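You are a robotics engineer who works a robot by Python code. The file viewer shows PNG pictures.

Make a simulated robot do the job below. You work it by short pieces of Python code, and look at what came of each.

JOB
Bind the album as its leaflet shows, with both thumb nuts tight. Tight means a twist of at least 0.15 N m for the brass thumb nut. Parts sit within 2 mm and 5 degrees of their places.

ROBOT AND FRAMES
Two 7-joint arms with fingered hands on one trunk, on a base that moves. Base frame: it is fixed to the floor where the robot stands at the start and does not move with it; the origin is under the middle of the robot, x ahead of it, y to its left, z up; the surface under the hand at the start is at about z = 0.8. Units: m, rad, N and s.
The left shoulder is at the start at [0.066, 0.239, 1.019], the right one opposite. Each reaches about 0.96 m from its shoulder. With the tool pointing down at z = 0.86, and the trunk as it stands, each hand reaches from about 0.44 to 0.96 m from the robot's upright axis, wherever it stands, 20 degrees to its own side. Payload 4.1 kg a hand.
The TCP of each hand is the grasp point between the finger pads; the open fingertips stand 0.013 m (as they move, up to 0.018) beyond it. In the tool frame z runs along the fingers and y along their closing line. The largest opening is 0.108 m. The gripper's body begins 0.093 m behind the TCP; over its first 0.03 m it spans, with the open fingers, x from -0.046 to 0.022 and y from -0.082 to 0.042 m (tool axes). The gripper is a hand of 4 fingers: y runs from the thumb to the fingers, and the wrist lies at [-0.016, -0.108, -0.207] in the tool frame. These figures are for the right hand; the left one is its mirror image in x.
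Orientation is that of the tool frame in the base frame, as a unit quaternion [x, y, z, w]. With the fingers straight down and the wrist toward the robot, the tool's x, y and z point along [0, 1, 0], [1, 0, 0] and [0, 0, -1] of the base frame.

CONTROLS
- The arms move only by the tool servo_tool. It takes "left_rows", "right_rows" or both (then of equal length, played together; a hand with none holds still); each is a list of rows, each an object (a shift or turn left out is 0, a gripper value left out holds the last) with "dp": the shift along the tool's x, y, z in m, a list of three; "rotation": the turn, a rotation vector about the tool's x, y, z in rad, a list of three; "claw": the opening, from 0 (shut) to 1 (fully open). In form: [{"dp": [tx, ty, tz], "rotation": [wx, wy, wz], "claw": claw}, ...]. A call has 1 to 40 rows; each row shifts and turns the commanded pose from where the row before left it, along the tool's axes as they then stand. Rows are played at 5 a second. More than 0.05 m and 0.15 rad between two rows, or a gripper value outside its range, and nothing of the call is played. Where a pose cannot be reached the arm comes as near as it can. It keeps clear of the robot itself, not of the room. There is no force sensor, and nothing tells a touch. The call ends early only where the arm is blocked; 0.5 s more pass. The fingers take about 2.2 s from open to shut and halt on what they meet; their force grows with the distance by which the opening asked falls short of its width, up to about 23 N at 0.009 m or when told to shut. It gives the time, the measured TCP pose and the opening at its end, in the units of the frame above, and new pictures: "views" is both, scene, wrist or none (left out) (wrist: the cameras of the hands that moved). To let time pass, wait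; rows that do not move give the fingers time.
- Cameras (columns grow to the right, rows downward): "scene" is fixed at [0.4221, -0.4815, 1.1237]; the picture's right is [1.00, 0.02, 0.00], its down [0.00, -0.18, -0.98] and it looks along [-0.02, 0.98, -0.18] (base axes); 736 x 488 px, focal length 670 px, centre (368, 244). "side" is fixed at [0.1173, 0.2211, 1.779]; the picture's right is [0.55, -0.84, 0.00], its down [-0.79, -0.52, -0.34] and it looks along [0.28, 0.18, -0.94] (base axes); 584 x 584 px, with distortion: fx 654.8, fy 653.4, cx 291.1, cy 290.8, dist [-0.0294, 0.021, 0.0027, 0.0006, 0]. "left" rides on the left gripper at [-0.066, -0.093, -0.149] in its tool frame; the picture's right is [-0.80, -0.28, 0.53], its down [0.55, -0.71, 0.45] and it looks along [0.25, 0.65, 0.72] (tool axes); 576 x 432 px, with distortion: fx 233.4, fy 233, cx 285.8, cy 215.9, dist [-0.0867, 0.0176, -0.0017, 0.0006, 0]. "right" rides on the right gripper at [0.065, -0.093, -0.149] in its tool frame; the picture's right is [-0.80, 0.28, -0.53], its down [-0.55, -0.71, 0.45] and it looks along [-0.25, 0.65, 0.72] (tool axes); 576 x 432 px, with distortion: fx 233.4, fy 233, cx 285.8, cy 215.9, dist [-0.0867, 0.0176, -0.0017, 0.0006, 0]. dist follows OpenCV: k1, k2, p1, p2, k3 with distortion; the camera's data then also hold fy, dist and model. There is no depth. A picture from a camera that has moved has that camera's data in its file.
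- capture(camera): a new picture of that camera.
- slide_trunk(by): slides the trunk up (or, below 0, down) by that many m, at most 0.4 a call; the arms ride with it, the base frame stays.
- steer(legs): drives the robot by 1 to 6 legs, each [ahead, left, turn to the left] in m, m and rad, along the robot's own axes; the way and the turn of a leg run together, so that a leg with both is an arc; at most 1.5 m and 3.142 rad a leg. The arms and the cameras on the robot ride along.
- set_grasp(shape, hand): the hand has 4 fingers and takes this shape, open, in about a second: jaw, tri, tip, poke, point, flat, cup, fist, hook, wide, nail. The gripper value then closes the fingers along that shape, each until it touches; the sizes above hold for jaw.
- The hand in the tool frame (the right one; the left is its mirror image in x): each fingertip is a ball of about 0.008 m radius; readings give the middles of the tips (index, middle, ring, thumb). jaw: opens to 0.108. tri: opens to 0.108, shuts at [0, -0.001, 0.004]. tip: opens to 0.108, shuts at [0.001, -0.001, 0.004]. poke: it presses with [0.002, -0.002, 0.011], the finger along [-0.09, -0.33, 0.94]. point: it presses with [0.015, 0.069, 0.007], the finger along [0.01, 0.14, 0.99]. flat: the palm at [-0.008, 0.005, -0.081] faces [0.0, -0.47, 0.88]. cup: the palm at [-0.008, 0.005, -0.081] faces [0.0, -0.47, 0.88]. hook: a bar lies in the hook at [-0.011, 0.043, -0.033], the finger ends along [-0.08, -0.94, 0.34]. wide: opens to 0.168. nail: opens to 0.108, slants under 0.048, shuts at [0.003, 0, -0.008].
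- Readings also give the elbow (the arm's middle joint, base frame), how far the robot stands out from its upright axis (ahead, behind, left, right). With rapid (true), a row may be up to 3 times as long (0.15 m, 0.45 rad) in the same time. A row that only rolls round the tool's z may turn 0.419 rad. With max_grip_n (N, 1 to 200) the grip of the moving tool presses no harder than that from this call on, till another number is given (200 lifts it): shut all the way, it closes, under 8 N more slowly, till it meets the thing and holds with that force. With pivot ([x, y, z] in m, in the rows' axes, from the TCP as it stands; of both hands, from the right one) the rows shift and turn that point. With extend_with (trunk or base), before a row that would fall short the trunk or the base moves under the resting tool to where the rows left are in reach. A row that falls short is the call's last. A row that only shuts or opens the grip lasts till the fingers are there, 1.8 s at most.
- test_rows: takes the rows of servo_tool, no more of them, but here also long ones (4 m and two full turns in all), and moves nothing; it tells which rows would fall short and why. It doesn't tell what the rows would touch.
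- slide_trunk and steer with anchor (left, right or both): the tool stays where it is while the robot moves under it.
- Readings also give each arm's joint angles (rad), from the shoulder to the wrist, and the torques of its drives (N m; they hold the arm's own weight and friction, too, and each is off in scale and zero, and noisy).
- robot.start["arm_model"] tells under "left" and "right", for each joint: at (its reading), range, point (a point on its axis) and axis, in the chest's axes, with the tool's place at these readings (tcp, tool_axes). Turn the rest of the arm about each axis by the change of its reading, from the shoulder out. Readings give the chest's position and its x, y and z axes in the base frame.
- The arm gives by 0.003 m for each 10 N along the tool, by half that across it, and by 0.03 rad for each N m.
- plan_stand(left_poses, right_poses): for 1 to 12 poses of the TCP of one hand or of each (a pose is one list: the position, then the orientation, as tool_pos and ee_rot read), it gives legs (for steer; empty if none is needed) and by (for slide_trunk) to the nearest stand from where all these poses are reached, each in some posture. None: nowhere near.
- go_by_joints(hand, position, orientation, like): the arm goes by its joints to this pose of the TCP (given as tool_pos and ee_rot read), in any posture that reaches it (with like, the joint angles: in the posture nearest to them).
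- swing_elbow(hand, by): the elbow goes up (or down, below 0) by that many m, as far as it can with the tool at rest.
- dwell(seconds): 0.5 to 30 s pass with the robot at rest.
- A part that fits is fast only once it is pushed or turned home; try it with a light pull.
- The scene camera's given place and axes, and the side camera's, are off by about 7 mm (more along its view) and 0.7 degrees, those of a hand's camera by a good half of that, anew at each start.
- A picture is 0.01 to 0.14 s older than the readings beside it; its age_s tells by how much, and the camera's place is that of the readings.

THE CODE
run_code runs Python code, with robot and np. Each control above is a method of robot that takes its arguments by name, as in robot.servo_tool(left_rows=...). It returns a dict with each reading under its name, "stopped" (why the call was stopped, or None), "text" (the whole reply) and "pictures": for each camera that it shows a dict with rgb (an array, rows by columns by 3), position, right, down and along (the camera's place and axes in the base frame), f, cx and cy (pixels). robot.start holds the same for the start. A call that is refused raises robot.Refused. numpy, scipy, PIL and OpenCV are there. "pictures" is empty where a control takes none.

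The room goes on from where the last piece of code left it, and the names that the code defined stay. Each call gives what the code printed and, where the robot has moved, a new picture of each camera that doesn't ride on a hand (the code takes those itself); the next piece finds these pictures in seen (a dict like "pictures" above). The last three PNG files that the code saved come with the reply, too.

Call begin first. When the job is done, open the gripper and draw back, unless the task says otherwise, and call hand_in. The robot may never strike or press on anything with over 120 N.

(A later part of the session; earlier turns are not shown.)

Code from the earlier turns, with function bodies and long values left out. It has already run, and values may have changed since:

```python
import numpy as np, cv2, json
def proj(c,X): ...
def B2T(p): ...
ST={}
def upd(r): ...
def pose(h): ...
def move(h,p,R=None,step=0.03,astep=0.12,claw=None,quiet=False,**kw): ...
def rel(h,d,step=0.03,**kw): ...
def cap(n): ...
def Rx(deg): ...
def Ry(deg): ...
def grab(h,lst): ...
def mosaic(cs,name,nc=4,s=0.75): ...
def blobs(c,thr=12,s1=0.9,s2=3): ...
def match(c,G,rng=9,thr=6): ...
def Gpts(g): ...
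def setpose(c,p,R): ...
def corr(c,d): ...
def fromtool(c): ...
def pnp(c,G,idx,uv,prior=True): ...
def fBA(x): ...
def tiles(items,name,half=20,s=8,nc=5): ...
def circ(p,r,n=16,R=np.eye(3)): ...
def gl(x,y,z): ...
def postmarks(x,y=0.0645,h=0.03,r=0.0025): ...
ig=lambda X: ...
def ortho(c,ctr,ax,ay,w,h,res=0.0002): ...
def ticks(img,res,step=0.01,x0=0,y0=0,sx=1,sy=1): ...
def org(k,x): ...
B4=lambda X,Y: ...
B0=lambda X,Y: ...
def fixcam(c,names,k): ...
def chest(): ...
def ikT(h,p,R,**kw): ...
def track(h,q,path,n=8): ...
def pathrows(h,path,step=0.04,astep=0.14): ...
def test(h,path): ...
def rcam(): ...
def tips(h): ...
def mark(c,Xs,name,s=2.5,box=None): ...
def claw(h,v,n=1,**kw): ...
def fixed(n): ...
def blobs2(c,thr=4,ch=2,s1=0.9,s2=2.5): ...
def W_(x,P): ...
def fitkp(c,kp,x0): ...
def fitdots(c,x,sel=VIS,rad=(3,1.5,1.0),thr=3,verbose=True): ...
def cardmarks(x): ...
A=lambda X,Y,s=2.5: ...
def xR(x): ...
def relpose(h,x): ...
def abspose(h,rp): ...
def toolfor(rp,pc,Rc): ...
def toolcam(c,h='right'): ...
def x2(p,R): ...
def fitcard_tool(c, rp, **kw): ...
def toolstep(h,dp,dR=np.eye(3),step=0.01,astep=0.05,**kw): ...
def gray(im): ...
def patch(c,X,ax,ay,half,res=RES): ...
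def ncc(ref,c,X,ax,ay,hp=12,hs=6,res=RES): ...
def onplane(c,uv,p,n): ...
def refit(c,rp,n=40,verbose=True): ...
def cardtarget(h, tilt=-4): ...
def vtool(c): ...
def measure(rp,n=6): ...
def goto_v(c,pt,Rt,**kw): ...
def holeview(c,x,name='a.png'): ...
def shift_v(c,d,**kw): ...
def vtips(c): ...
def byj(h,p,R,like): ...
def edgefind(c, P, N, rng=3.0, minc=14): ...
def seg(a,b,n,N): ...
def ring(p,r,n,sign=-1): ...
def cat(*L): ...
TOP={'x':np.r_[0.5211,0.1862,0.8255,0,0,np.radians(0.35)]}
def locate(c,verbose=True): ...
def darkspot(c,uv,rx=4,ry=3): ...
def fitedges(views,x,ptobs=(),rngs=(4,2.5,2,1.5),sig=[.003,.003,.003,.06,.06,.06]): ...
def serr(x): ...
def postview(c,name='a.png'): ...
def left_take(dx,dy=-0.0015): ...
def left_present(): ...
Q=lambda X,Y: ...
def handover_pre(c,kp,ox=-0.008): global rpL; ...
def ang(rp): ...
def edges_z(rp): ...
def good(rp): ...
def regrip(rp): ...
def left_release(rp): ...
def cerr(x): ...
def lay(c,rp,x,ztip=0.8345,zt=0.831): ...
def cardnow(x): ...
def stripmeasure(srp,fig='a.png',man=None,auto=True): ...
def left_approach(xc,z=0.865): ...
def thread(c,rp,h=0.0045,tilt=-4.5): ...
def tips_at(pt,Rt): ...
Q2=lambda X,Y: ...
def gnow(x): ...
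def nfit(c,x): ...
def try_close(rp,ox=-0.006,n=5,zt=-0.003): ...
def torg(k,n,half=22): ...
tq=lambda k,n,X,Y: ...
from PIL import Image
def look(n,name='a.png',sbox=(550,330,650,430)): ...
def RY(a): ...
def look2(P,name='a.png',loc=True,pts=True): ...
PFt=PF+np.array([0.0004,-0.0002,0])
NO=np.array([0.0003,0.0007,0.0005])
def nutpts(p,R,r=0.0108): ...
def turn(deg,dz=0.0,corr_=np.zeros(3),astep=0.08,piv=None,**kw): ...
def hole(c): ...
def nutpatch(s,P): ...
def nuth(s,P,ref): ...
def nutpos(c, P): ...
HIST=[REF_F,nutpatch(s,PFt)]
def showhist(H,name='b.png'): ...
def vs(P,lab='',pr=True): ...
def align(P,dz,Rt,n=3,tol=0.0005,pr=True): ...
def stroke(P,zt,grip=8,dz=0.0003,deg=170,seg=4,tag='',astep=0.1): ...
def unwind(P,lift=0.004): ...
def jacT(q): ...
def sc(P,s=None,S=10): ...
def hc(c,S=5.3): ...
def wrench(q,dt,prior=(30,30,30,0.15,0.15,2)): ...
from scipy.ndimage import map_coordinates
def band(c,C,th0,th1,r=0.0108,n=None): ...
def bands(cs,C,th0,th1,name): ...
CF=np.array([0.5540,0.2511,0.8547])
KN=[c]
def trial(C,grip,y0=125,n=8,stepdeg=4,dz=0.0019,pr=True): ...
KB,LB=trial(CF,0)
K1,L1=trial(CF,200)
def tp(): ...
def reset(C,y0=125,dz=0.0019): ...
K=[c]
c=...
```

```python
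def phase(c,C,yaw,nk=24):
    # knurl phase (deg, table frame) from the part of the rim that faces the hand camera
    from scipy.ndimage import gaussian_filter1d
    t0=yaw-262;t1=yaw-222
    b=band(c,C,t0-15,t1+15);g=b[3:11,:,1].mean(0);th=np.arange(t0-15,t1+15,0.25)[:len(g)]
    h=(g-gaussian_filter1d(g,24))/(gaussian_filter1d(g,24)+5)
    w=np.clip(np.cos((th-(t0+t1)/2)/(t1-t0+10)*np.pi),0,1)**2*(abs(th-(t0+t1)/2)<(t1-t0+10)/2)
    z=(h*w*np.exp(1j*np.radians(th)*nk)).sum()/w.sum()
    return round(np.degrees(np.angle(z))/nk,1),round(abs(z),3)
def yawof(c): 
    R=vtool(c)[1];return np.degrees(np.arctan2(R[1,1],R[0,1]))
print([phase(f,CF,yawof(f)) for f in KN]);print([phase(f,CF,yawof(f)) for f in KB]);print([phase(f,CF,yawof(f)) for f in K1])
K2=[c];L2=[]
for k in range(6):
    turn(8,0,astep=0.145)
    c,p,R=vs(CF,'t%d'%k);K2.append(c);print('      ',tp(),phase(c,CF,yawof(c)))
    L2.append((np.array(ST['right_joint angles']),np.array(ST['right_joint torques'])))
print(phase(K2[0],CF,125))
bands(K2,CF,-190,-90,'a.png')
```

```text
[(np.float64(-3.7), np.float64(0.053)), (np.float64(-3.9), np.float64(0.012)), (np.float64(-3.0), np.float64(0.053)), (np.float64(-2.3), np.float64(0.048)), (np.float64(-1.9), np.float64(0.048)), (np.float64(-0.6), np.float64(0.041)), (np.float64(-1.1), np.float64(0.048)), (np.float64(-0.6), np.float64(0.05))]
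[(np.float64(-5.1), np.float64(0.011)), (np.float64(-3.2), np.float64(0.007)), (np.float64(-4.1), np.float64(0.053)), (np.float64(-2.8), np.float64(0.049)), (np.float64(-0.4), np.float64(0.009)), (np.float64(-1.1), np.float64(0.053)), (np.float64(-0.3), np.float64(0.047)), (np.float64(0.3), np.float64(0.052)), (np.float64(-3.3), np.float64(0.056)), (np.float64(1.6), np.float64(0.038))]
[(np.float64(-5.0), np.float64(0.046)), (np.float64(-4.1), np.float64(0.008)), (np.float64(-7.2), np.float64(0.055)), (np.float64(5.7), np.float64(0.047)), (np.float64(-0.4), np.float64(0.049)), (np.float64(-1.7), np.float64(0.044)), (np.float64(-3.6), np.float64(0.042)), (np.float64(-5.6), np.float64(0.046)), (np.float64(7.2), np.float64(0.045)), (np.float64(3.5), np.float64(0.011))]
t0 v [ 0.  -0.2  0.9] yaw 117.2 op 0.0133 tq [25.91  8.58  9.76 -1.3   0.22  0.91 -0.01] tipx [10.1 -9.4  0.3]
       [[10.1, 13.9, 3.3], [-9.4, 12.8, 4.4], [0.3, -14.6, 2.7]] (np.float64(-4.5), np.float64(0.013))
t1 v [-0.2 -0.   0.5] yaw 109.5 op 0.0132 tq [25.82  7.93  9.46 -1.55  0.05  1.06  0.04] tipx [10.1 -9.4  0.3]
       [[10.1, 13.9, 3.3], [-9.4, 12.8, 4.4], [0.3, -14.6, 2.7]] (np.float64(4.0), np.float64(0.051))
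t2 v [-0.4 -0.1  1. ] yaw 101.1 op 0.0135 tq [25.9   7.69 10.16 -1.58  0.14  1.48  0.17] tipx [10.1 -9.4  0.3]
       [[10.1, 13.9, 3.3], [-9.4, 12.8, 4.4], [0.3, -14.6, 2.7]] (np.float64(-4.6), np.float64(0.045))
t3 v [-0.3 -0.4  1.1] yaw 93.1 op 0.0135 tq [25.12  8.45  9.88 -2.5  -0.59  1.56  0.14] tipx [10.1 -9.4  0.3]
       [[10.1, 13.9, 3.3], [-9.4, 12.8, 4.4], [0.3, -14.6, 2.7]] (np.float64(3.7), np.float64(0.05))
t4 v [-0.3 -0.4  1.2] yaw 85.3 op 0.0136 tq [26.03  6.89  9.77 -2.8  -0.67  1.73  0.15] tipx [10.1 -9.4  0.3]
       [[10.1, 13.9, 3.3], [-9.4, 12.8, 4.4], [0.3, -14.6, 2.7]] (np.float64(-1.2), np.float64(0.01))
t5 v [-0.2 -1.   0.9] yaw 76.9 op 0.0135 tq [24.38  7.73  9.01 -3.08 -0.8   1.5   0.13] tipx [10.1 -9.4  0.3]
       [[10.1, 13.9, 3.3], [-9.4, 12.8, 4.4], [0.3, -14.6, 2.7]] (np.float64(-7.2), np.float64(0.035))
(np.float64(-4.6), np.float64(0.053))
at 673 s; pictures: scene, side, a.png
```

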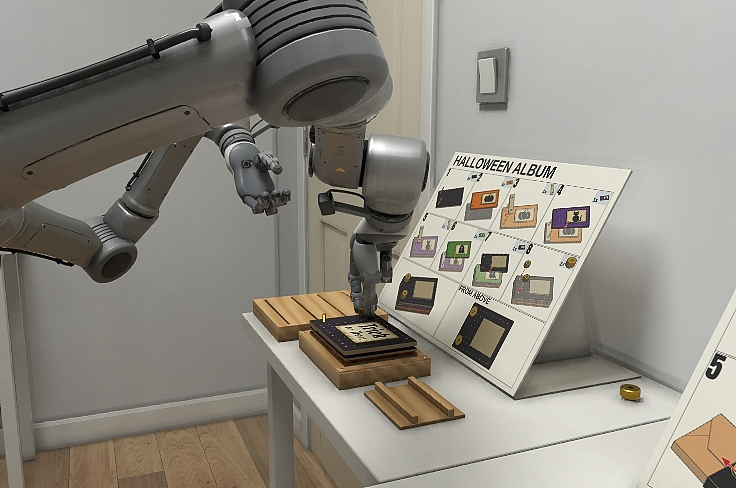

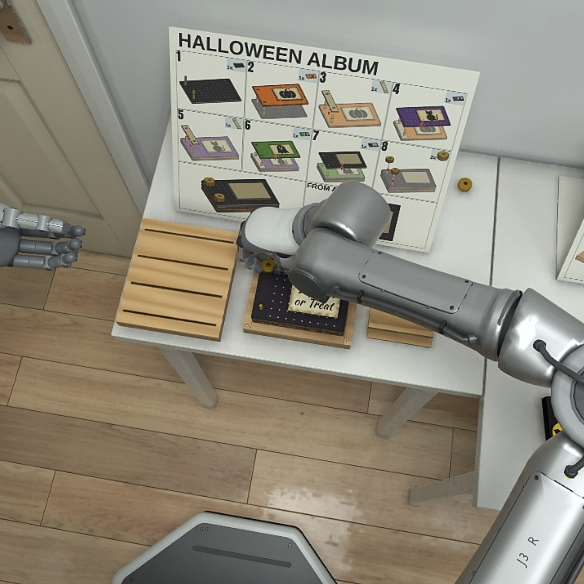

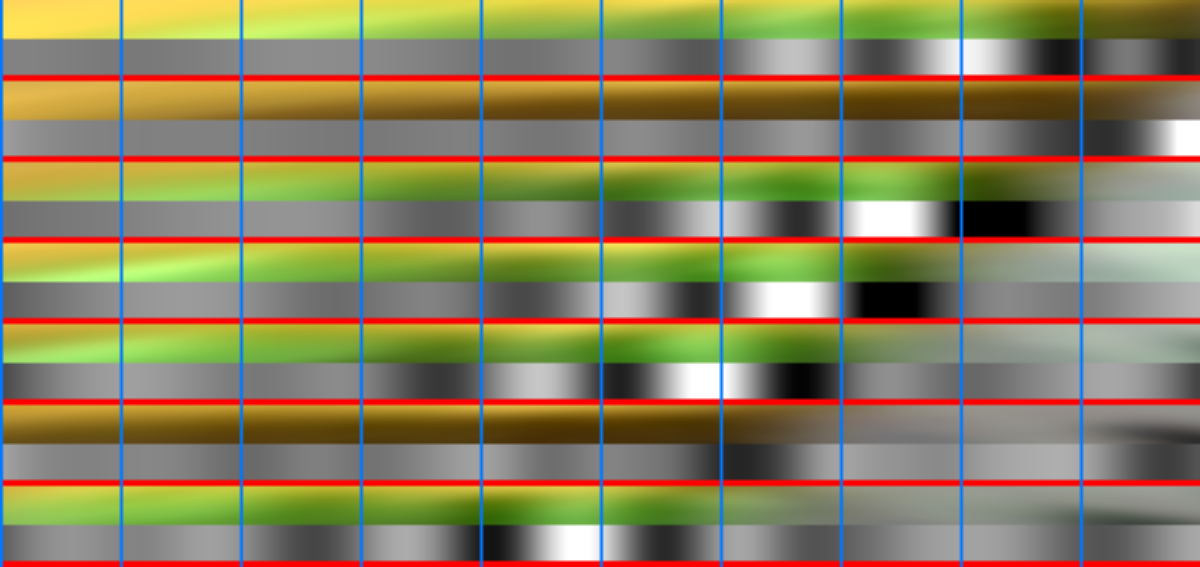

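```python
def litcam(C):
    # the hand's green lamp blinks; try a few times for a lit picture
    for i in range(4):
        c=locate(rcam(),False);ph=phase(c,C,yawof(c))
        if ph[1]>0.025: break
        upd(robot.dwell(seconds=0.5))
    return c,ph
def track(C,n,stepdeg=8,ph0=None,dzs=0.0):
    if ph0 is None: ph0=litcam(C)[1][0]
    out=[]
    for k in range(n):
        r=turn(stepdeg,dzs,astep=0.145)
        tq=np.round(ST['right_joint torques'],2)
        c,ph=litcam(C);p,R=vtool(c)
        d=-(ph[0]-ph0-0.17*stepdeg); d=(d+3)%15-3; ph0=ph[0]
        print('yaw %.0f nut turned %.1f (amp %.3f) v'%(yawof(c),d,ph[1]),((p+R@NO-C)*1e3).round(1),'op',ST['right_opening'],tq,tp())
        out.append(c)
        if r.get('stopped'): break
    return out
K3=track(CF,10)
Image.fromarray(np.vstack([np.hstack([hc(f) for f in K3[:5]]),np.hstack([hc(f) for f in K3[5:10]])])).save('b.png')
```

```text
yaw 69 nut turned 8.4 (amp 0.028) v [-0.4 -0.7  1. ] op 0.0136 [24.66  7.    9.16 -3.89 -1.14  1.91  0.19] [[10.1, 13.9, 3.3], [-9.4, 12.8, 4.4], [0.3, -14.6, 2.7]]
yaw 61 nut turned 9.6 (amp 0.033) v [-0.5 -0.7  0.9] op 0.0133 [22.83  6.95  7.75 -4.06 -1.15  1.72  0.34] [[10.1, 13.9, 3.3], [-9.9, 13.9, 4.3], [0.3, -14.6, 2.7]]
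yaw 53 nut turned 8.0 (amp 0.027) v [-0.5 -0.7  1.1] op 0.0133 [23.75  6.72  7.58 -4.34 -0.39  1.07 -0.19] [[10.1, 13.9, 3.3], [-9.9, 13.9, 4.3], [0.3, -14.6, 2.7]]
yaw 45 nut turned -2.0 (amp 0.010) v [0.4 0.3 0.5] op 0.0134 [23.21  5.76  8.45 -3.9  -1.08  1.18  0.27] [[10.1, 12.7, 4.3], [-8.7, 13.5, 4.0], [0.3, -14.6, 2.7]]
yaw 37 nut turned 6.8 (amp 0.015) v [-0.5 -0.7  1.1] op 0.0138 [21.99  6.14  8.17 -3.4  -1.14  0.84  0.16] [[10.1, 12.7, 4.3], [-8.7, 13.5, 4.0], [0.3, -14.6, 2.7]]
yaw 29 nut turned 10.7 (amp 0.009) v [-0.4 -0.4  1.5] op 0.0135 [22.69  7.09  8.75 -3.45 -1.56  0.7   0.23] [[10.1, 12.7, 4.3], [-8.7, 13.5, 4.0], [0.3, -14.6, 2.7]]
yaw 21 nut turned 7.7 (amp 0.014) v [-0.3 -0.5  1.2] op 0.0134 [23.07  6.16  8.55 -3.46 -1.45  0.49  0.25] [[10.1, 12.7, 4.3], [-8.2, 14.7, 3.2], [0.3, -14.6, 2.7]]
yaw 13 nut turned 9.0 (amp 0.014) v [-0.4 -0.2  1.7] op 0.0121 [23.07  6.62  8.26 -3.81 -1.59  0.38  0.25] [[10.7, 13.1, 4.1], [-8.2, 14.7, 3.2], [0.3, -14.6, 2.7]]
yaw 6 nut turned 8.1 (amp 0.008) v [-0.4 -0.3  1.4] op 0.0124 [22.84  7.3   7.81 -3.32 -1.48  0.06  0.17] [[10.7, 13.1, 4.1], [-8.3, 14.1, 4.3], [0.3, -14.6, 2.7]]
yaw -3 nut turned 9.5 (amp 0.003) v [-0.4 -0.6  1.3] op 0.0124 [22.92  8.54  7.54 -3.61 -1.49 -0.29  0.19] [[10.7, 13.1, 4.1], [-8.3, 14.1, 4.3], [0.3, -14.6, 2.7]]
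at 695 s; pictures: scene, side, b.png
```

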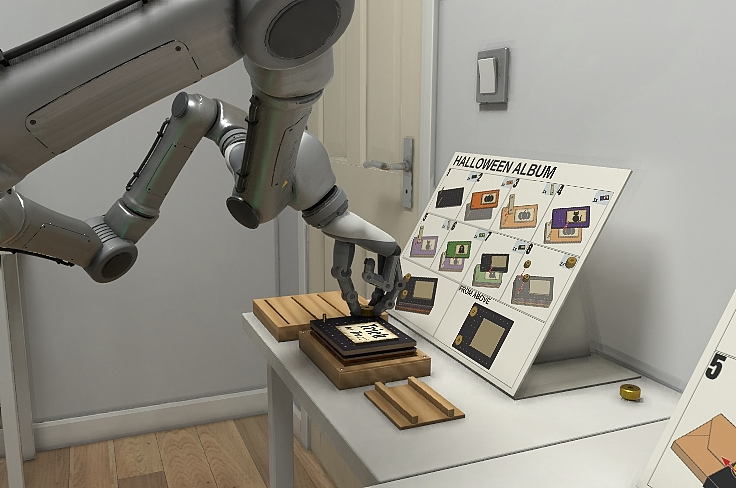

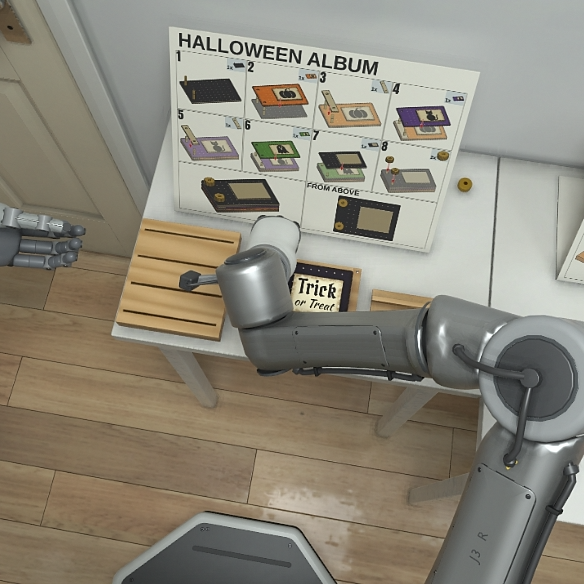

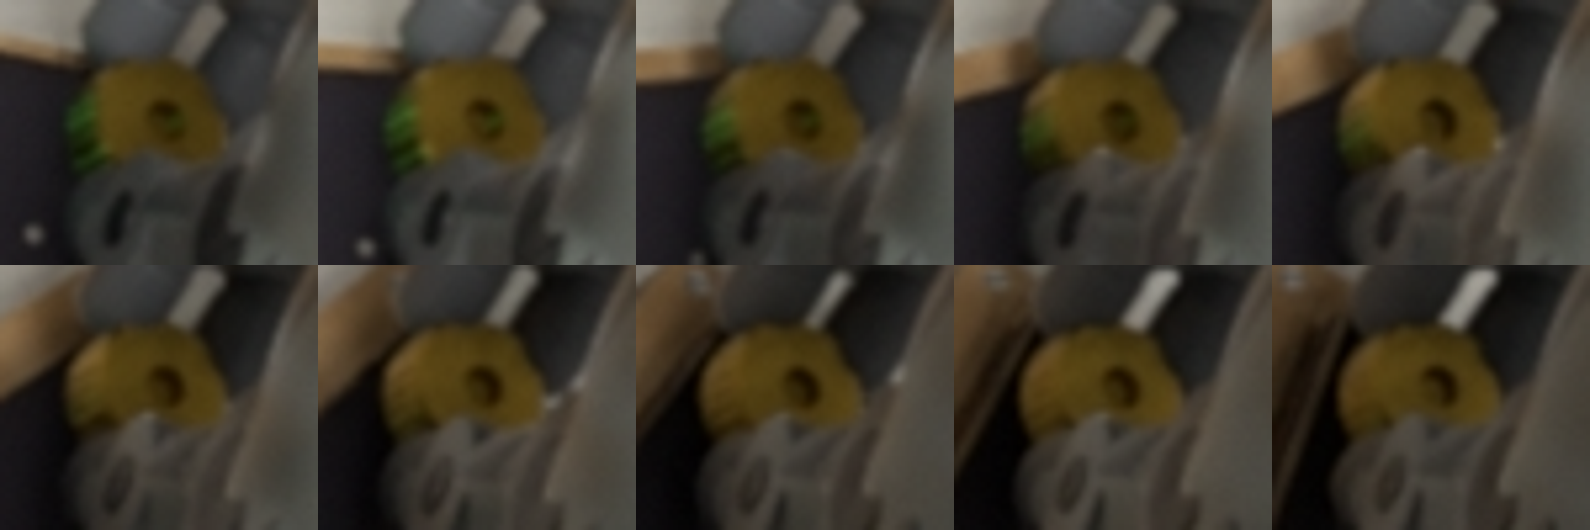

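```python
reset(CF,dz=0.003)
s=fixed('scene'); HIST.append(nutpatch(s,PFt)); showhist(HIST)
BASE=[]
for k in range(18):
    turn(8,0,astep=0.145)
    p,R=pose('right');BASE.append((np.degrees(np.arctan2(R[1,1],R[0,1])),np.array(ST['right_joint angles']),np.array(ST['right_joint torques'])))
BY=np.array([b[0] for b in BASE]);BT=np.array([b[2] for b in BASE]);BQ=np.array([b[1] for b in BASE])
PB=np.polyfit(BY/100,BT,4);PQ=np.polyfit(BY/100,BQ,5)
def base(y): return np.array([np.polyval(PB[:,j],y/100) for j in range(7)]),np.array([np.polyval(PQ[:,j],y/100) for j in range(7)])
print('resid',(BT-np.array([base(y)[0] for y in BY])).std(0).round(3))
D=[(117.2,[25.91,8.58,9.76,-1.3,0.22,0.91,-0.01]),(109.5,[25.82,7.93,9.46,-1.55,0.05,1.06,0.04]),(101.1,[25.9,7.69,10.16,-1.58,0.14,1.48,0.17]),(93.1,[25.12,8.45,9.88,-2.5,-0.59,1.56,0.14]),(85.3,[26.03,6.89,9.77,-2.8,-0.67,1.73,0.15]),(76.9,[24.38,7.73,9.01,-3.08,-0.8,1.5,0.13]),
(69,[24.66,7.,9.16,-3.89,-1.14,1.91,0.19]),(61,[22.83,6.95,7.75,-4.06,-1.15,1.72,0.34]),(53,[23.75,6.72,7.58,-4.34,-0.39,1.07,-0.19]),(45,[23.21,5.76,8.45,-3.9,-1.08,1.18,0.27]),(37,[21.99,6.14,8.17,-3.4,-1.14,0.84,0.16]),(29,[22.69,7.09,8.75,-3.45,-1.56,0.7,0.23]),(21,[23.07,6.16,8.55,-3.46,-1.45,0.49,0.25]),(13,[23.07,6.62,8.26,-3.81,-1.59,0.38,0.25]),(6,[22.84,7.3,7.81,-3.32,-1.48,0.06,0.17]),(-3,[22.92,8.54,7.54,-3.61,-1.49,-0.29,0.19])]
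for y,t in D:
    bt,bq=base(y);print(y,wrench(bq,np.array(t)-bt)[0].round(2))
```

```text
resid [0.393 0.455 0.303 0.283 0.072 0.086 0.019]
117.2 [-0.62  2.12 -0.74 -0.07 -0.03  0.09]
109.5 [-0.54  2.73  0.03 -0.03  0.01  0.07]
101.1 [ 0.21  4.11 -0.88 -0.07 -0.01  0.16]
93.1 [-0.53  2.84 -0.79 -0.02 -0.04  0.19]
85.3 [ 0.1   4.04 -1.05  0.06 -0.02  0.14]
76.9 [ 0.6   2.21 -0.75 -0.04 -0.    0.13]
69 [ 0.04  4.51 -0.58 -0.03 -0.03  0.22]
61 [-0.11  5.45  2.09 -0.13  0.02  0.39]
53 [-0.72  0.04 -1.01  0.06  0.33 -0.33]
45 [ 2.06  3.56 -0.02  0.03  0.01  0.24]
37 [2.13 1.99 0.41 0.02 0.01 0.14]
29 [ 2.58  1.4  -1.42 -0.07 -0.01  0.17]
21 [ 3.13  1.6  -0.44  0.   -0.05  0.22]
13 [ 3.33  2.47  0.47  0.01 -0.    0.16]
6 [ 2.12  0.54  0.1  -0.01 -0.02  0.15]
-3 [ 1.16  0.22 -0.49 -0.01 -0.01  0.22]
at 716 s; pictures: scene, side, b.png
```

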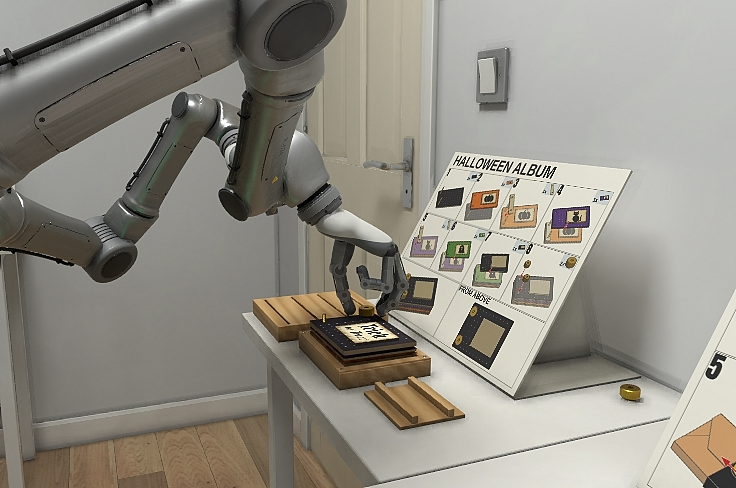

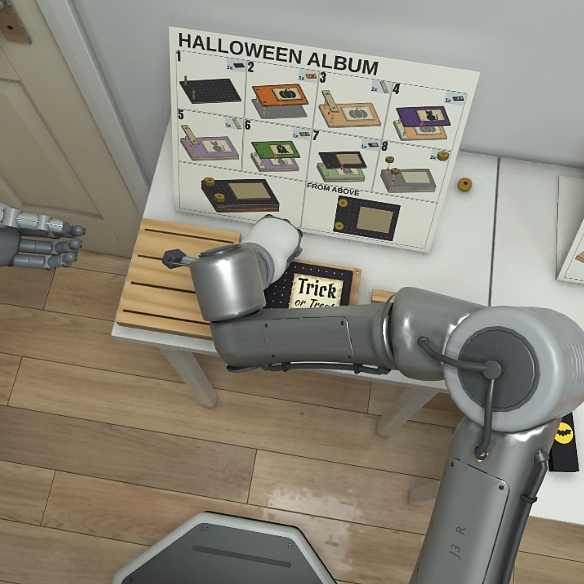

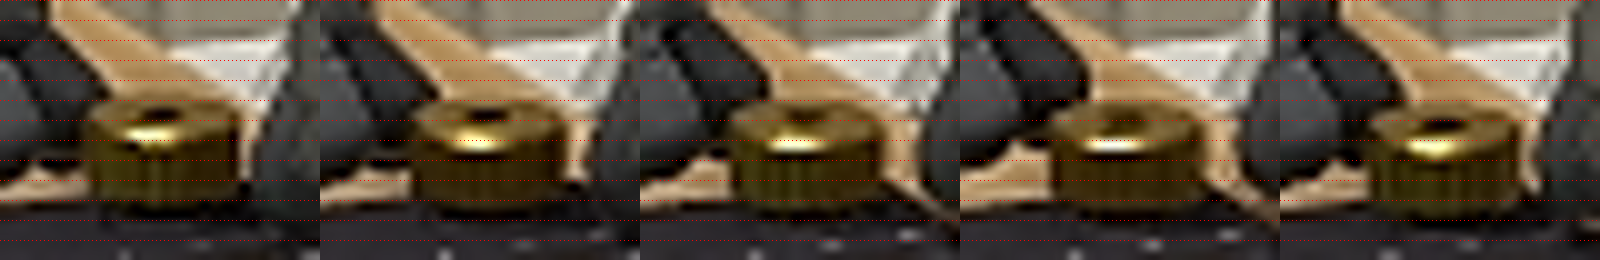

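```python
def grip_full():
    for g in (6,12,200): claw('right',0.0,3,max_grip_n=g)
def track(C,n,stepdeg=8,lim=0.32,usephase=True):
    ph0=litcam(C)[1][0];out=[];M=[]
    for k in range(n):
        r=turn(stepdeg,0.0,astep=0.145)
        p,R=pose('right');y=np.degrees(np.arctan2(R[1,1],R[0,1]));bt,bq=base(y)
        w=wrench(np.array(ST['right_joint angles']),np.array(ST['right_joint torques'])-bt)[0];M.append(w[5])
        if y>50: c,ph=litcam(C)
        else: c=locate(rcam(),False);ph=phase(c,C,yawof(c))
        p,R=vtool(c)
        d=-(ph[0]-ph0-0.17*stepdeg); d=(d+3)%15-3; ph0=ph[0]
        print('yaw %.0f nut %.1f (amp %.3f) v'%(y,d,ph[1]),((p+R@NO-C)*1e3).round(1),'op',ST['right_opening'],'W',w.round(2),tp())
        out.append(c)
        if r.get('stopped') or (len(M)>2 and np.median(M[-3:])>lim) or ST['right_opening']<0.008: break
    return out
reset(CF,dz=0.0017)
grip_full()
vs(CF,'grip')
K4=track(CF,12)
_,x=cardnow(TOP['x'].copy())
```

```text
grip v [ 0.1 -0.   0.6] yaw 124.8 op 0.0125 tq [26.64  9.02  8.78 -1.25  0.16  0.04 -0.04] tipx [10.4 -9.8  0.5]
yaw 117 nut 9.4 (amp 0.053) v [-0.4 -0.   0.8] op 0.0118 W [-0.58  1.    0.22 -0.07 -0.04  0.17] [[8.7, 14.2, 4.0], [-9.5, 12.7, 4.3], [0.5, -15.3, 3.7]]
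yaw 109 nut 1.1 (amp 0.042) v [-0.2  0.   1. ] op 0.0117 W [-0.56  1.97 -0.49 -0.04 -0.02  0.16] [[8.2, 13.2, 4.0], [-8.8, 13.5, 4.3], [0.4, -16.2, 3.1]]
yaw 101 nut 5.6 (amp 0.044) v [-0.2  0.1  0.5] op 0.0118 W [-0.25  1.75 -0.43 -0.03 -0.03  0.14] [[8.4, 11.9, 4.5], [-9.5, 12.0, 3.5], [-0.2, -13.9, 2.9]]
yaw 93 nut 3.3 (amp 0.042) v [ 0.7 -0.1  0.4] op 0.0102 W [0.28 4.09 0.54 0.07 0.02 0.03] [[10.4, 11.6, 4.0], [-10.1, 9.5, 3.5], [-0.2, -13.9, 2.9]]
yaw 85 nut 5.5 (amp 0.031) v [ 0.9 -0.3  0.7] op 0.009 W [ 1.47  2.89 -0.53  0.03 -0.04  0.24] [[11.3, 12.6, 3.3], [-9.7, 10.5, 2.6], [-0.2, -13.9, 2.9]]
yaw 77 nut 11.8 (amp 0.040) v [ 1.4  0.3 -0.1] op 0.0092 W [ 1.41  2.75 -0.35  0.04 -0.05  0.3 ] [[10.8, 10.6, 3.8], [-10.3, 10.1, 2.8], [0.0, -12.9, 3.1]]
yaw 69 nut 11.2 (amp 0.030) v [-1.2 -0.5  0.7] op 0.0094 W [-2.41  5.6   1.08  0.01 -0.06  0.05] [[9.7, 11.3, 4.2], [-10.9, 11.4, 3.6], [0.7, -13.7, 3.5]]
yaw 61 nut 11.9 (amp 0.045) v [-0.   0.1  0.7] op 0.0084 W [-2.07  3.5   1.82 -0.05 -0.01  0.15] [[9.4, 7.8, 1.7], [-10.3, 12.1, 3.7], [0.6, -11.2, 2.4]]
yaw 53 nut 1.1 (amp 0.023) v [-1.4  1.   2.3] op 0.0073 W [-4.28  3.55  2.99  0.   -0.06  0.  ] [[8.3, 6.0, 3.2], [-11.4, 14.4, 4.9], [0.5, -8.0, 1.4]]
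Traceback (most recent call last):
  File "code57", line 3, in cardnow
    c=locate(rcam(),False);x=fitdots(c,x,verbose=False)
                             ~~~~~~~^^^^^^^^^^^^^^^^^^^
  File "code20", line 25, in fitdots
    r=least_squares(lambda x:np.r_[(proj(c,W_(x,L[ok]))-b[i[ok]]).ravel()/0.15,(x-x0)/[.01,.01,.01,.1,.1,.1]],x,loss='soft_l1',x_scale=1e-3);x=r.x
  File "code20", line 25, in <lambda>
    r=least_squares(lambda x:np.r_[(proj(c,W_(x,L[ok]))-b[i[ok]]).ravel()/0.15,(x-x0)/[.01,.01,.01,.1,.1,.1]],x,loss='soft_l1',x_scale=1e-3);x=r.x
                                    ~~~~^^^^^^^^^^^^^^^
  File "code2", line 17, in proj
    return cv2.projectPoints(Y,np.zeros(3),np.zeros(3),K,d)[0][:,0,:]
           ~~~~~~~~~~~~~~~~~~~~~~~~~~~~~~~~~~~~~~~~~~~~~~~~~~~^^^^^^^
TypeError: 'NoneType' object is not subscriptable
at 738 s; pictures: scene, side
```

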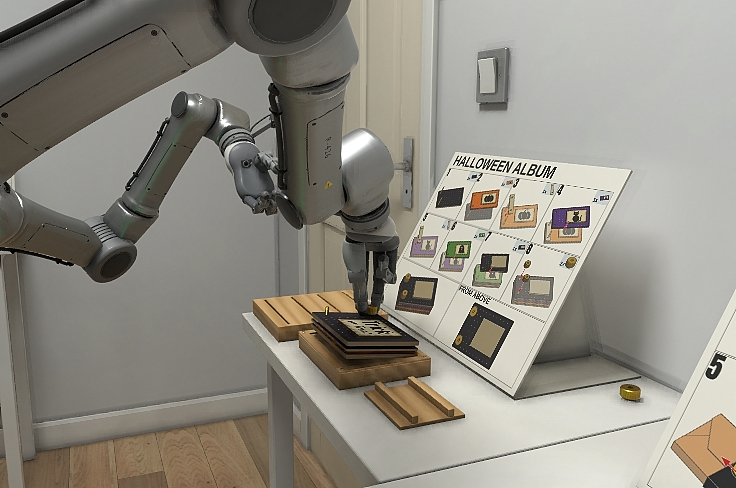

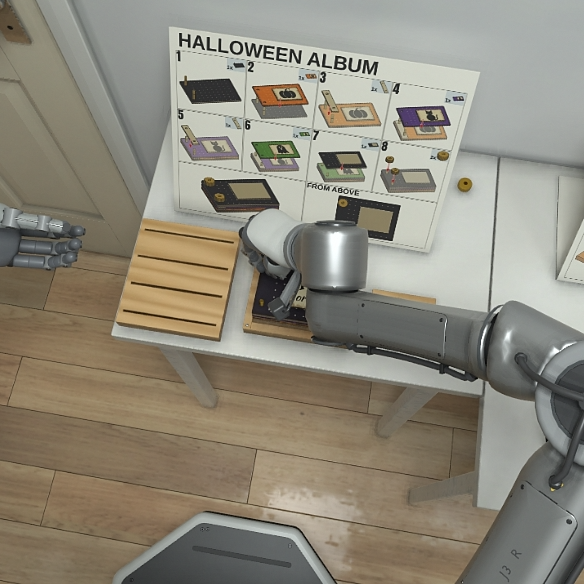

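```python
s=fixed('scene');c=rcam();l=cap('left')
Image.fromarray(s['rgb']).crop((285,270,440,400)).resize((1240,1040),Image.BICUBIC).save('a.png')
Image.fromarray(c['rgb']).resize((1152,864),Image.LANCZOS).save('r.png')
Image.fromarray(l['rgb']).resize((1152,864),Image.LANCZOS).save('l.png')
```

```text
at 738 s; pictures: a.png, r.png, l.png
```

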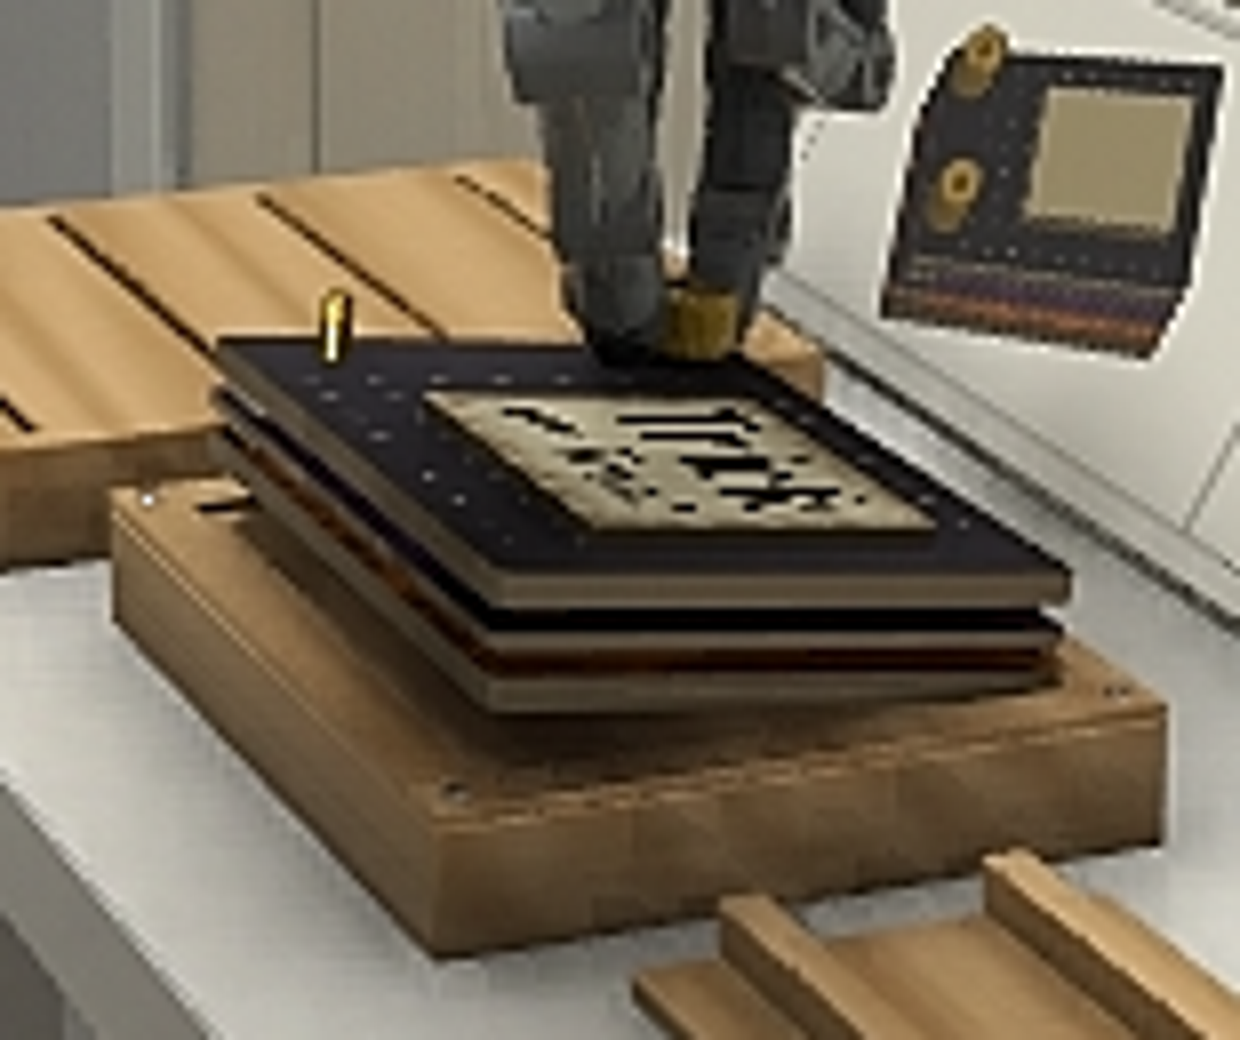

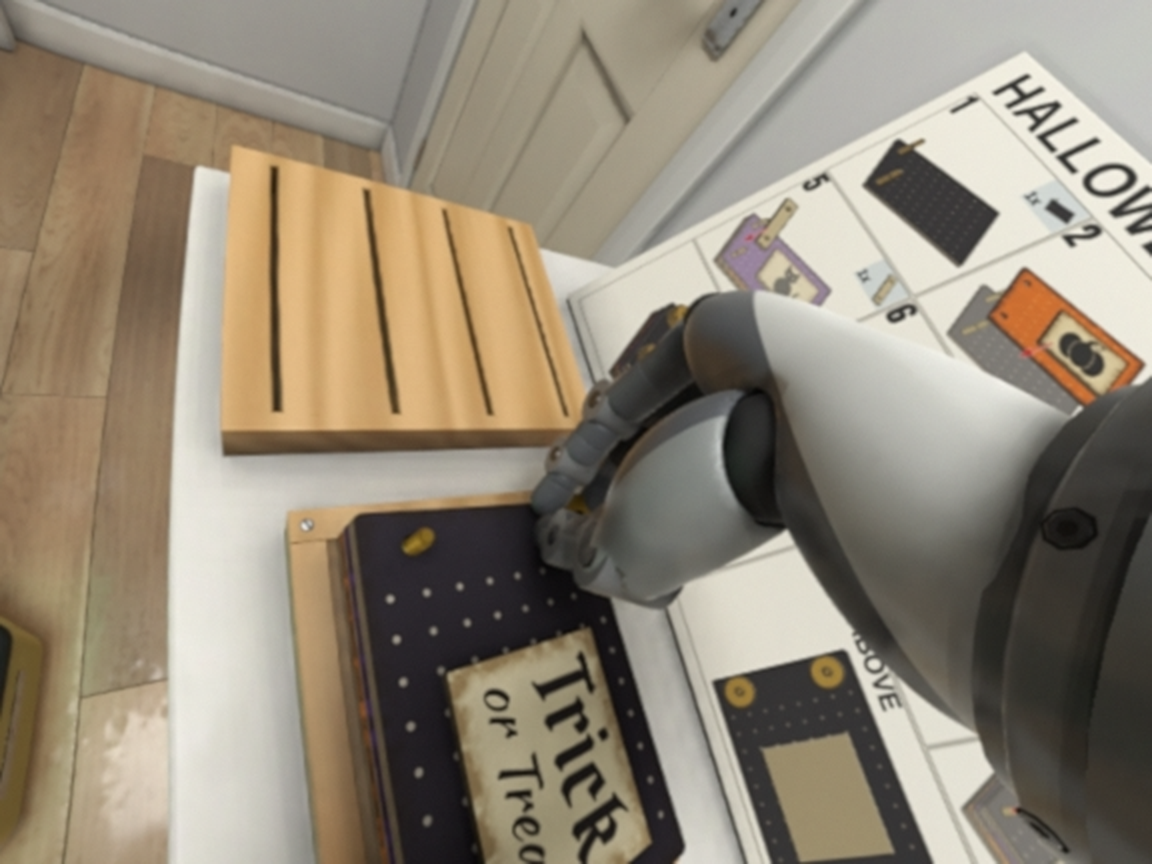

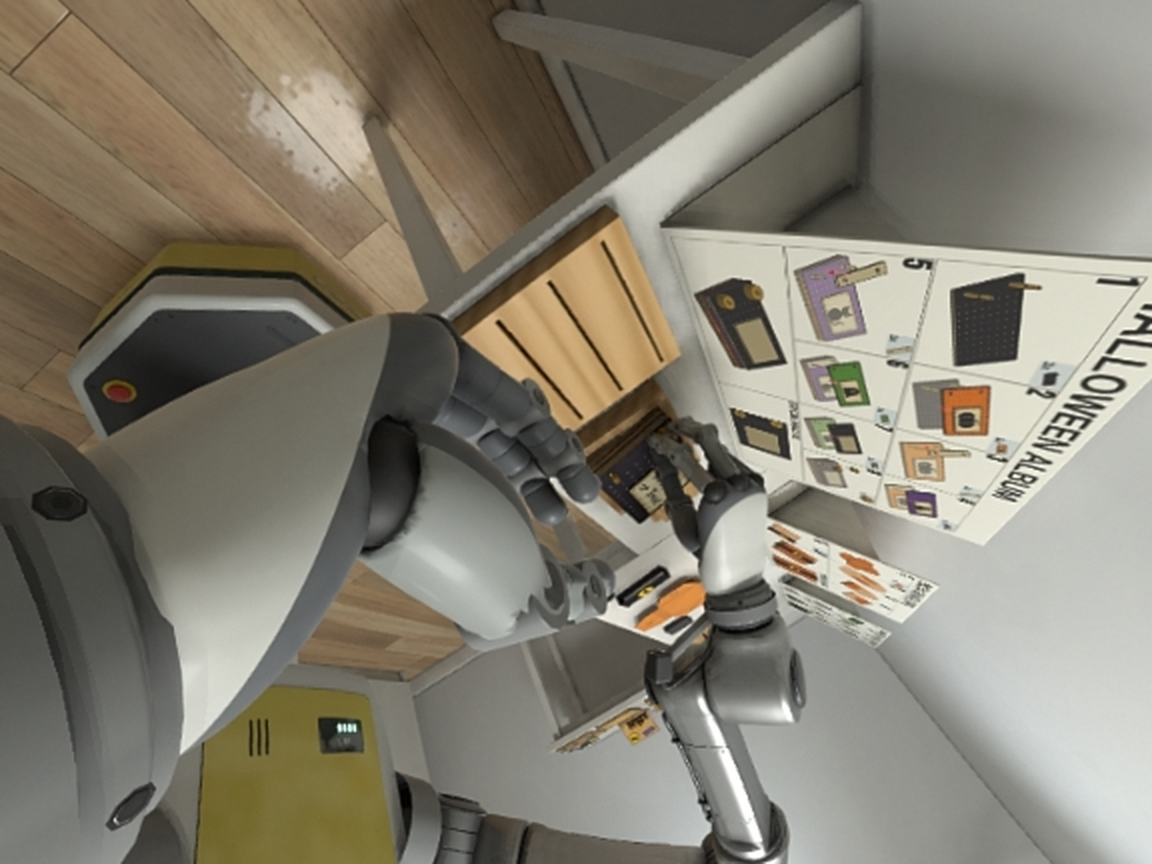

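```python
T=[]
def sa(S=3.4):
    return np.array(Image.fromarray(fixed('scene')['rgb']).crop((285,285,440,400)).resize((int(155*S),int(115*S)),Image.BICUBIC))
for g in (12,7,4,2):
    claw('right',0.0,3,max_grip_n=g); T.append(sa()); print(g,ST['right_opening'],tp())
for v in (0.13,0.17):
    claw('right',v,3); T.append(sa()); print(v,ST['right_opening'],tp())
Image.fromarray(np.vstack([np.hstack(T[:3]),np.hstack(T[3:])])).save('a.png')
```

```text
12 0.0074 [[8.3, 6.0, 3.2], [-9.7, 14.4, 5.1], [0.9, -8.4, 2.0]]
7 0.0076 [[9.5, 7.2, 2.9], [-8.5, 14.2, 5.4], [1.2, -9.2, 1.5]]
4 0.007 [[8.8, 8.1, 3.8], [-8.5, 14.2, 5.4], [0.2, -9.8, 3.3]]
2 0.0079 [[9.0, 9.4, 3.8], [-8.7, 14.0, 4.6], [0.2, -9.8, 3.3]]
0.13 0.014 [[9.1, 12.1, 3.5], [-8.8, 17.7, 5.3], [1.5, -11.4, 2.6]]
0.17 0.0186 [[9.4, 13.6, 4.1], [-9.3, 19.3, 4.8], [0.1, -12.9, 2.2]]
at 745 s; pictures: scene, side, a.png
```

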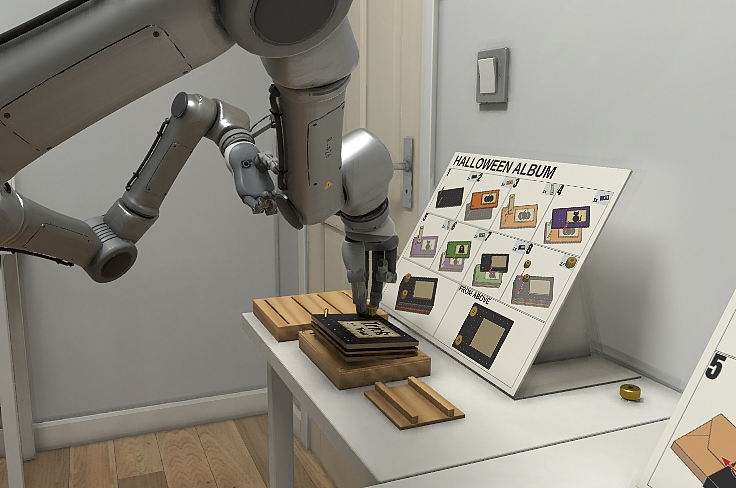

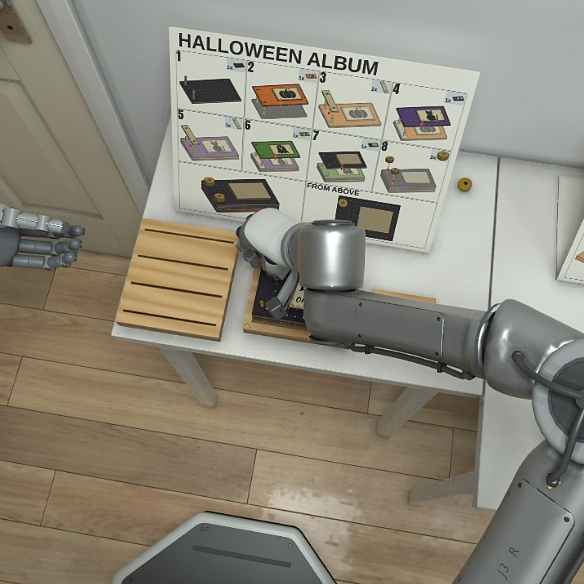

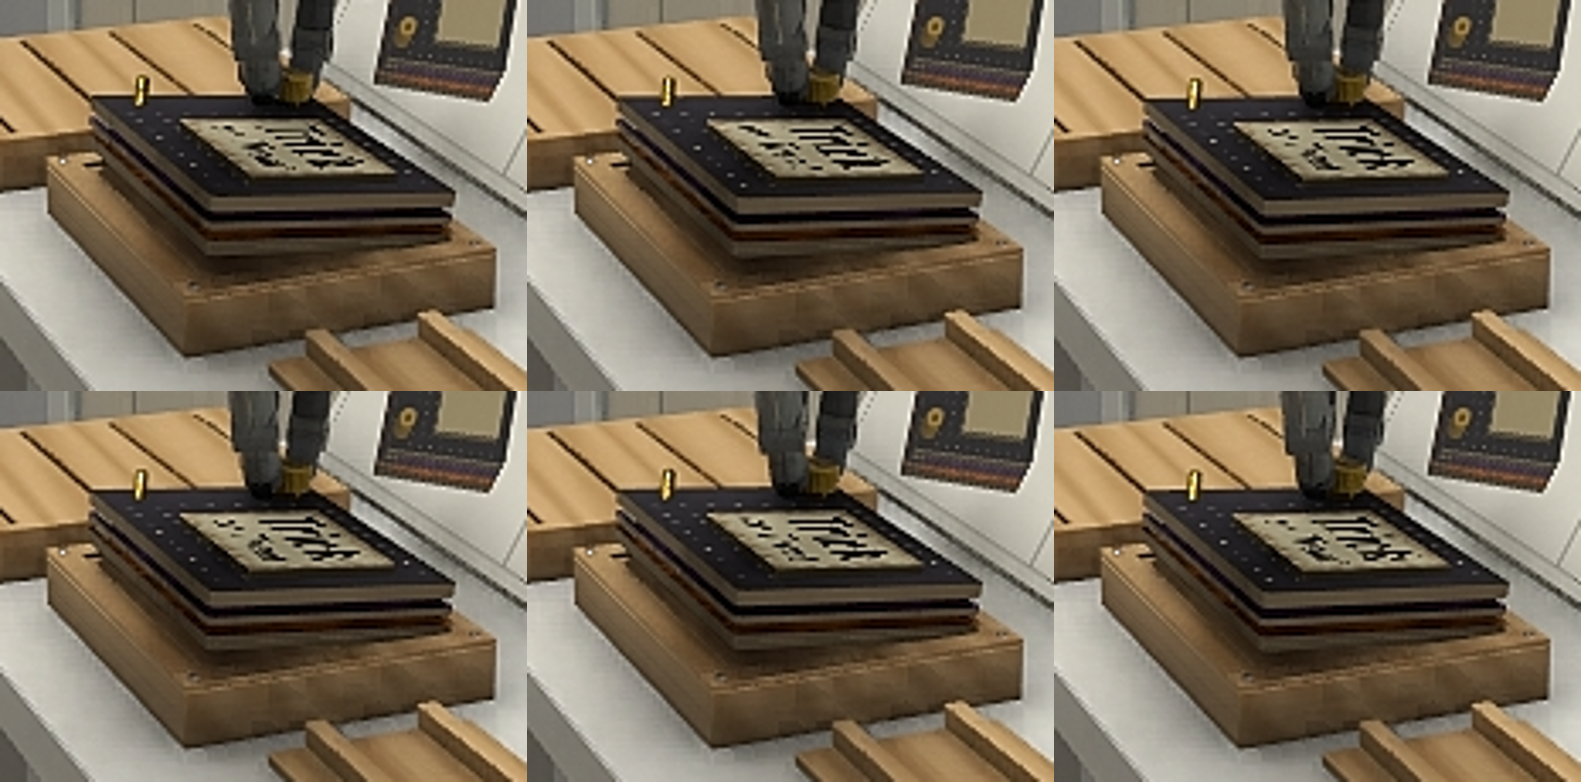

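```python
T=[]
for v in (0.205,0.24,0.28):
    claw('right',v,3); T.append(sa()); print(v,ST['right_opening'],tp(),np.round(ST['right_joint torques'],2))
Image.fromarray(np.hstack(T)).save('a.png')
c=rcam();Image.fromarray(c['rgb']).resize((1152,864),Image.LANCZOS).save('r.png')
```

```text
0.205 0.0228 [[8.6, 17.7, 4.4], [-9.6, 18.8, 4.0], [-2.0, -18.3, 3.4]] [18.18 14.87  1.43 -5.48 -0.51 -3.46 -0.8 ]
0.24 0.0247 [[10.3, 20.0, 4.9], [-8.4, 20.5, 3.7], [-1.4, -20.6, 2.9]] [21.59  7.76  7.35 -3.55 -1.03  0.62 -0.01]
0.28 0.0292 [[9.9, 22.8, 4.5], [-8.3, 23.4, 3.5], [-1.4, -23.2, 2.8]] [22.09  7.13  7.37 -3.8  -1.03  0.62 -0.02]
at 748 s; pictures: scene, side, a.png, r.png
```

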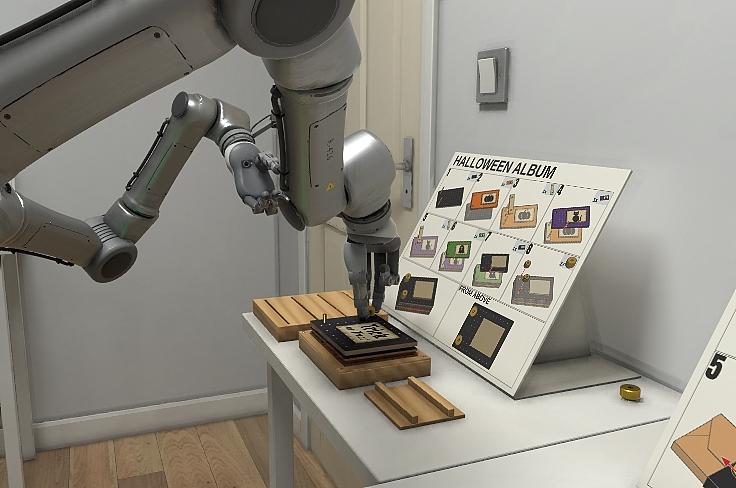

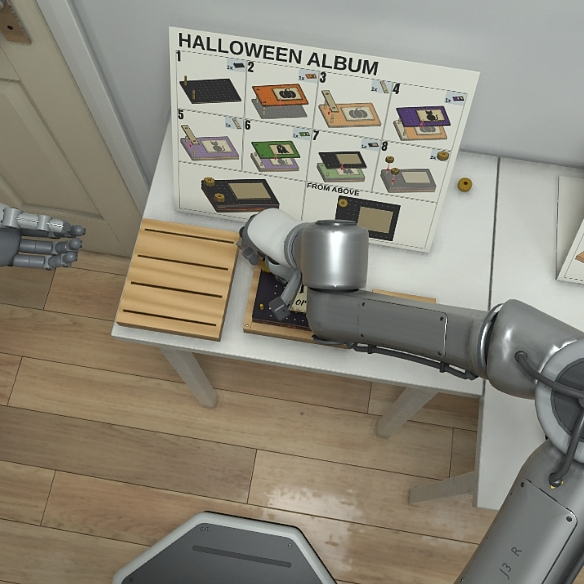

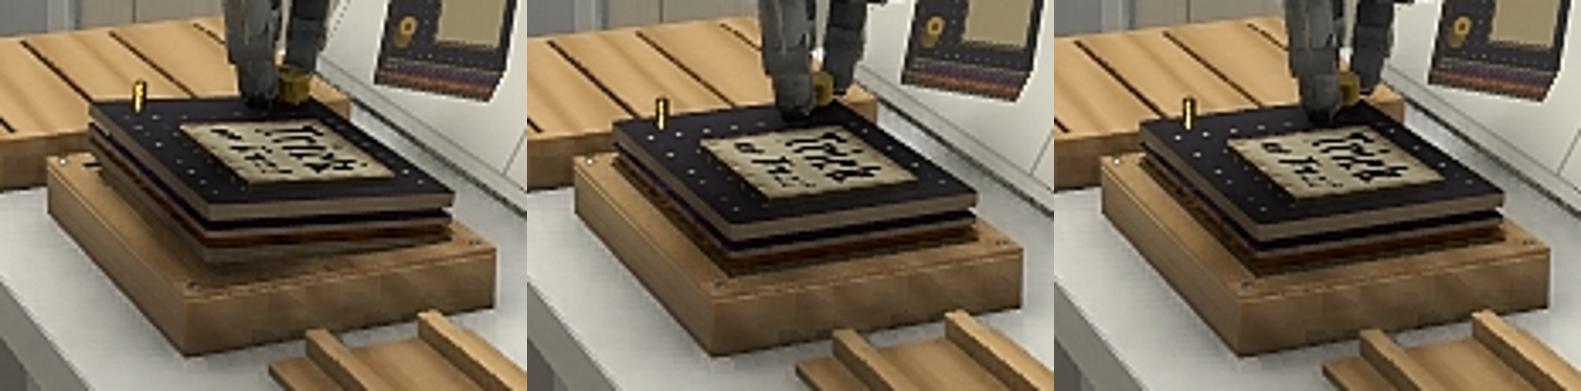

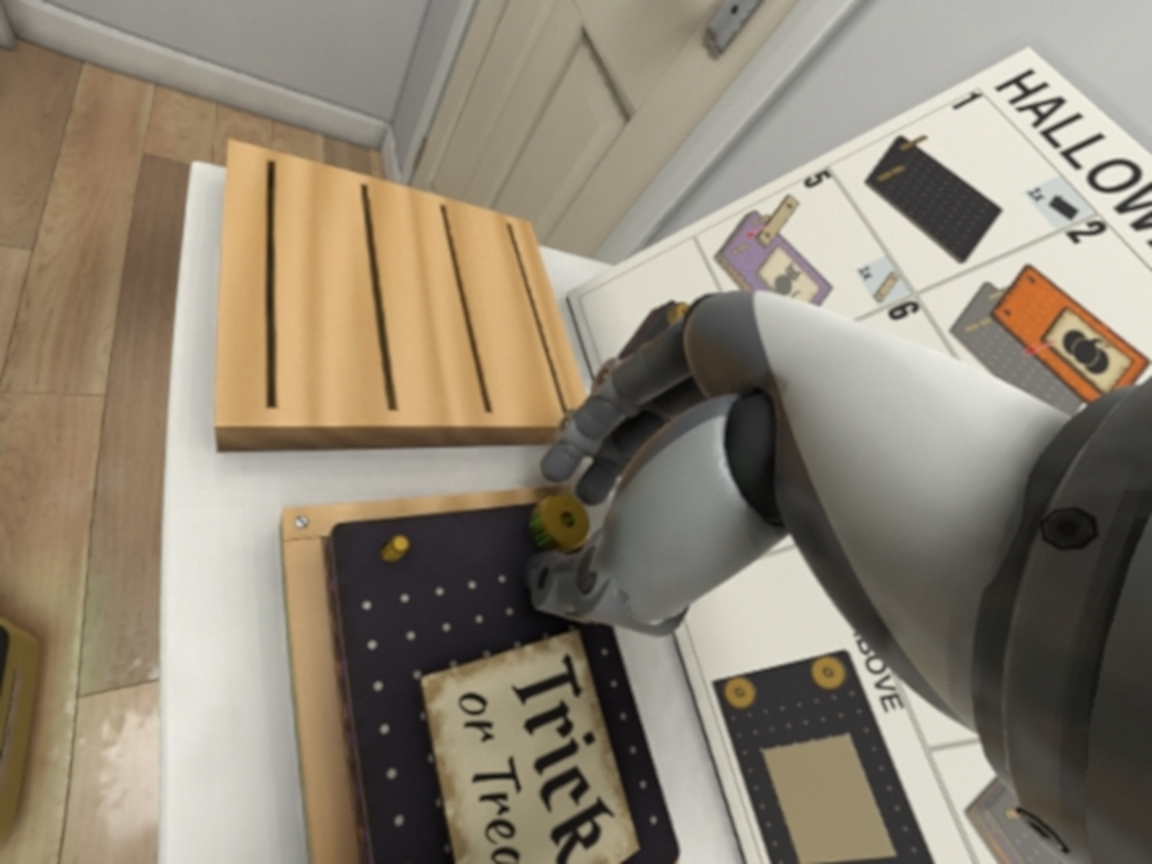

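```python
rel('right',[0,0,0.03],step=0.008)
move('right',[0.54,0.22,0.905],RY(20),quiet=True)
t=TOP['x'];TOP['x']=None
_,x=cardnow(t.copy()); print(x); TOP['x']=t
c=locate(rcam())
Image.fromarray(c['rgb']).resize((1152,864),Image.LANCZOS).save('r.png')
Image.fromarray(fixed('scene')['rgb']).crop((285,270,440,400)).resize((1240,1040),Image.BICUBIC).save('a.png')
```

```text
card offset mm [ 0.3 -0.1 18.1] yaw -0.05 thumb [0.5189 0.2092 0.9023]
[ 0.5222  0.1865  0.8411 -0.0067  0.0061  0.0049]
locate n 110 near 0 dots 25 rms 0.05 shift [ 0.4 -0.2  2. ] [-0.09 -0.16  0.06]
at 751 s; pictures: scene, side, r.png, a.png
```

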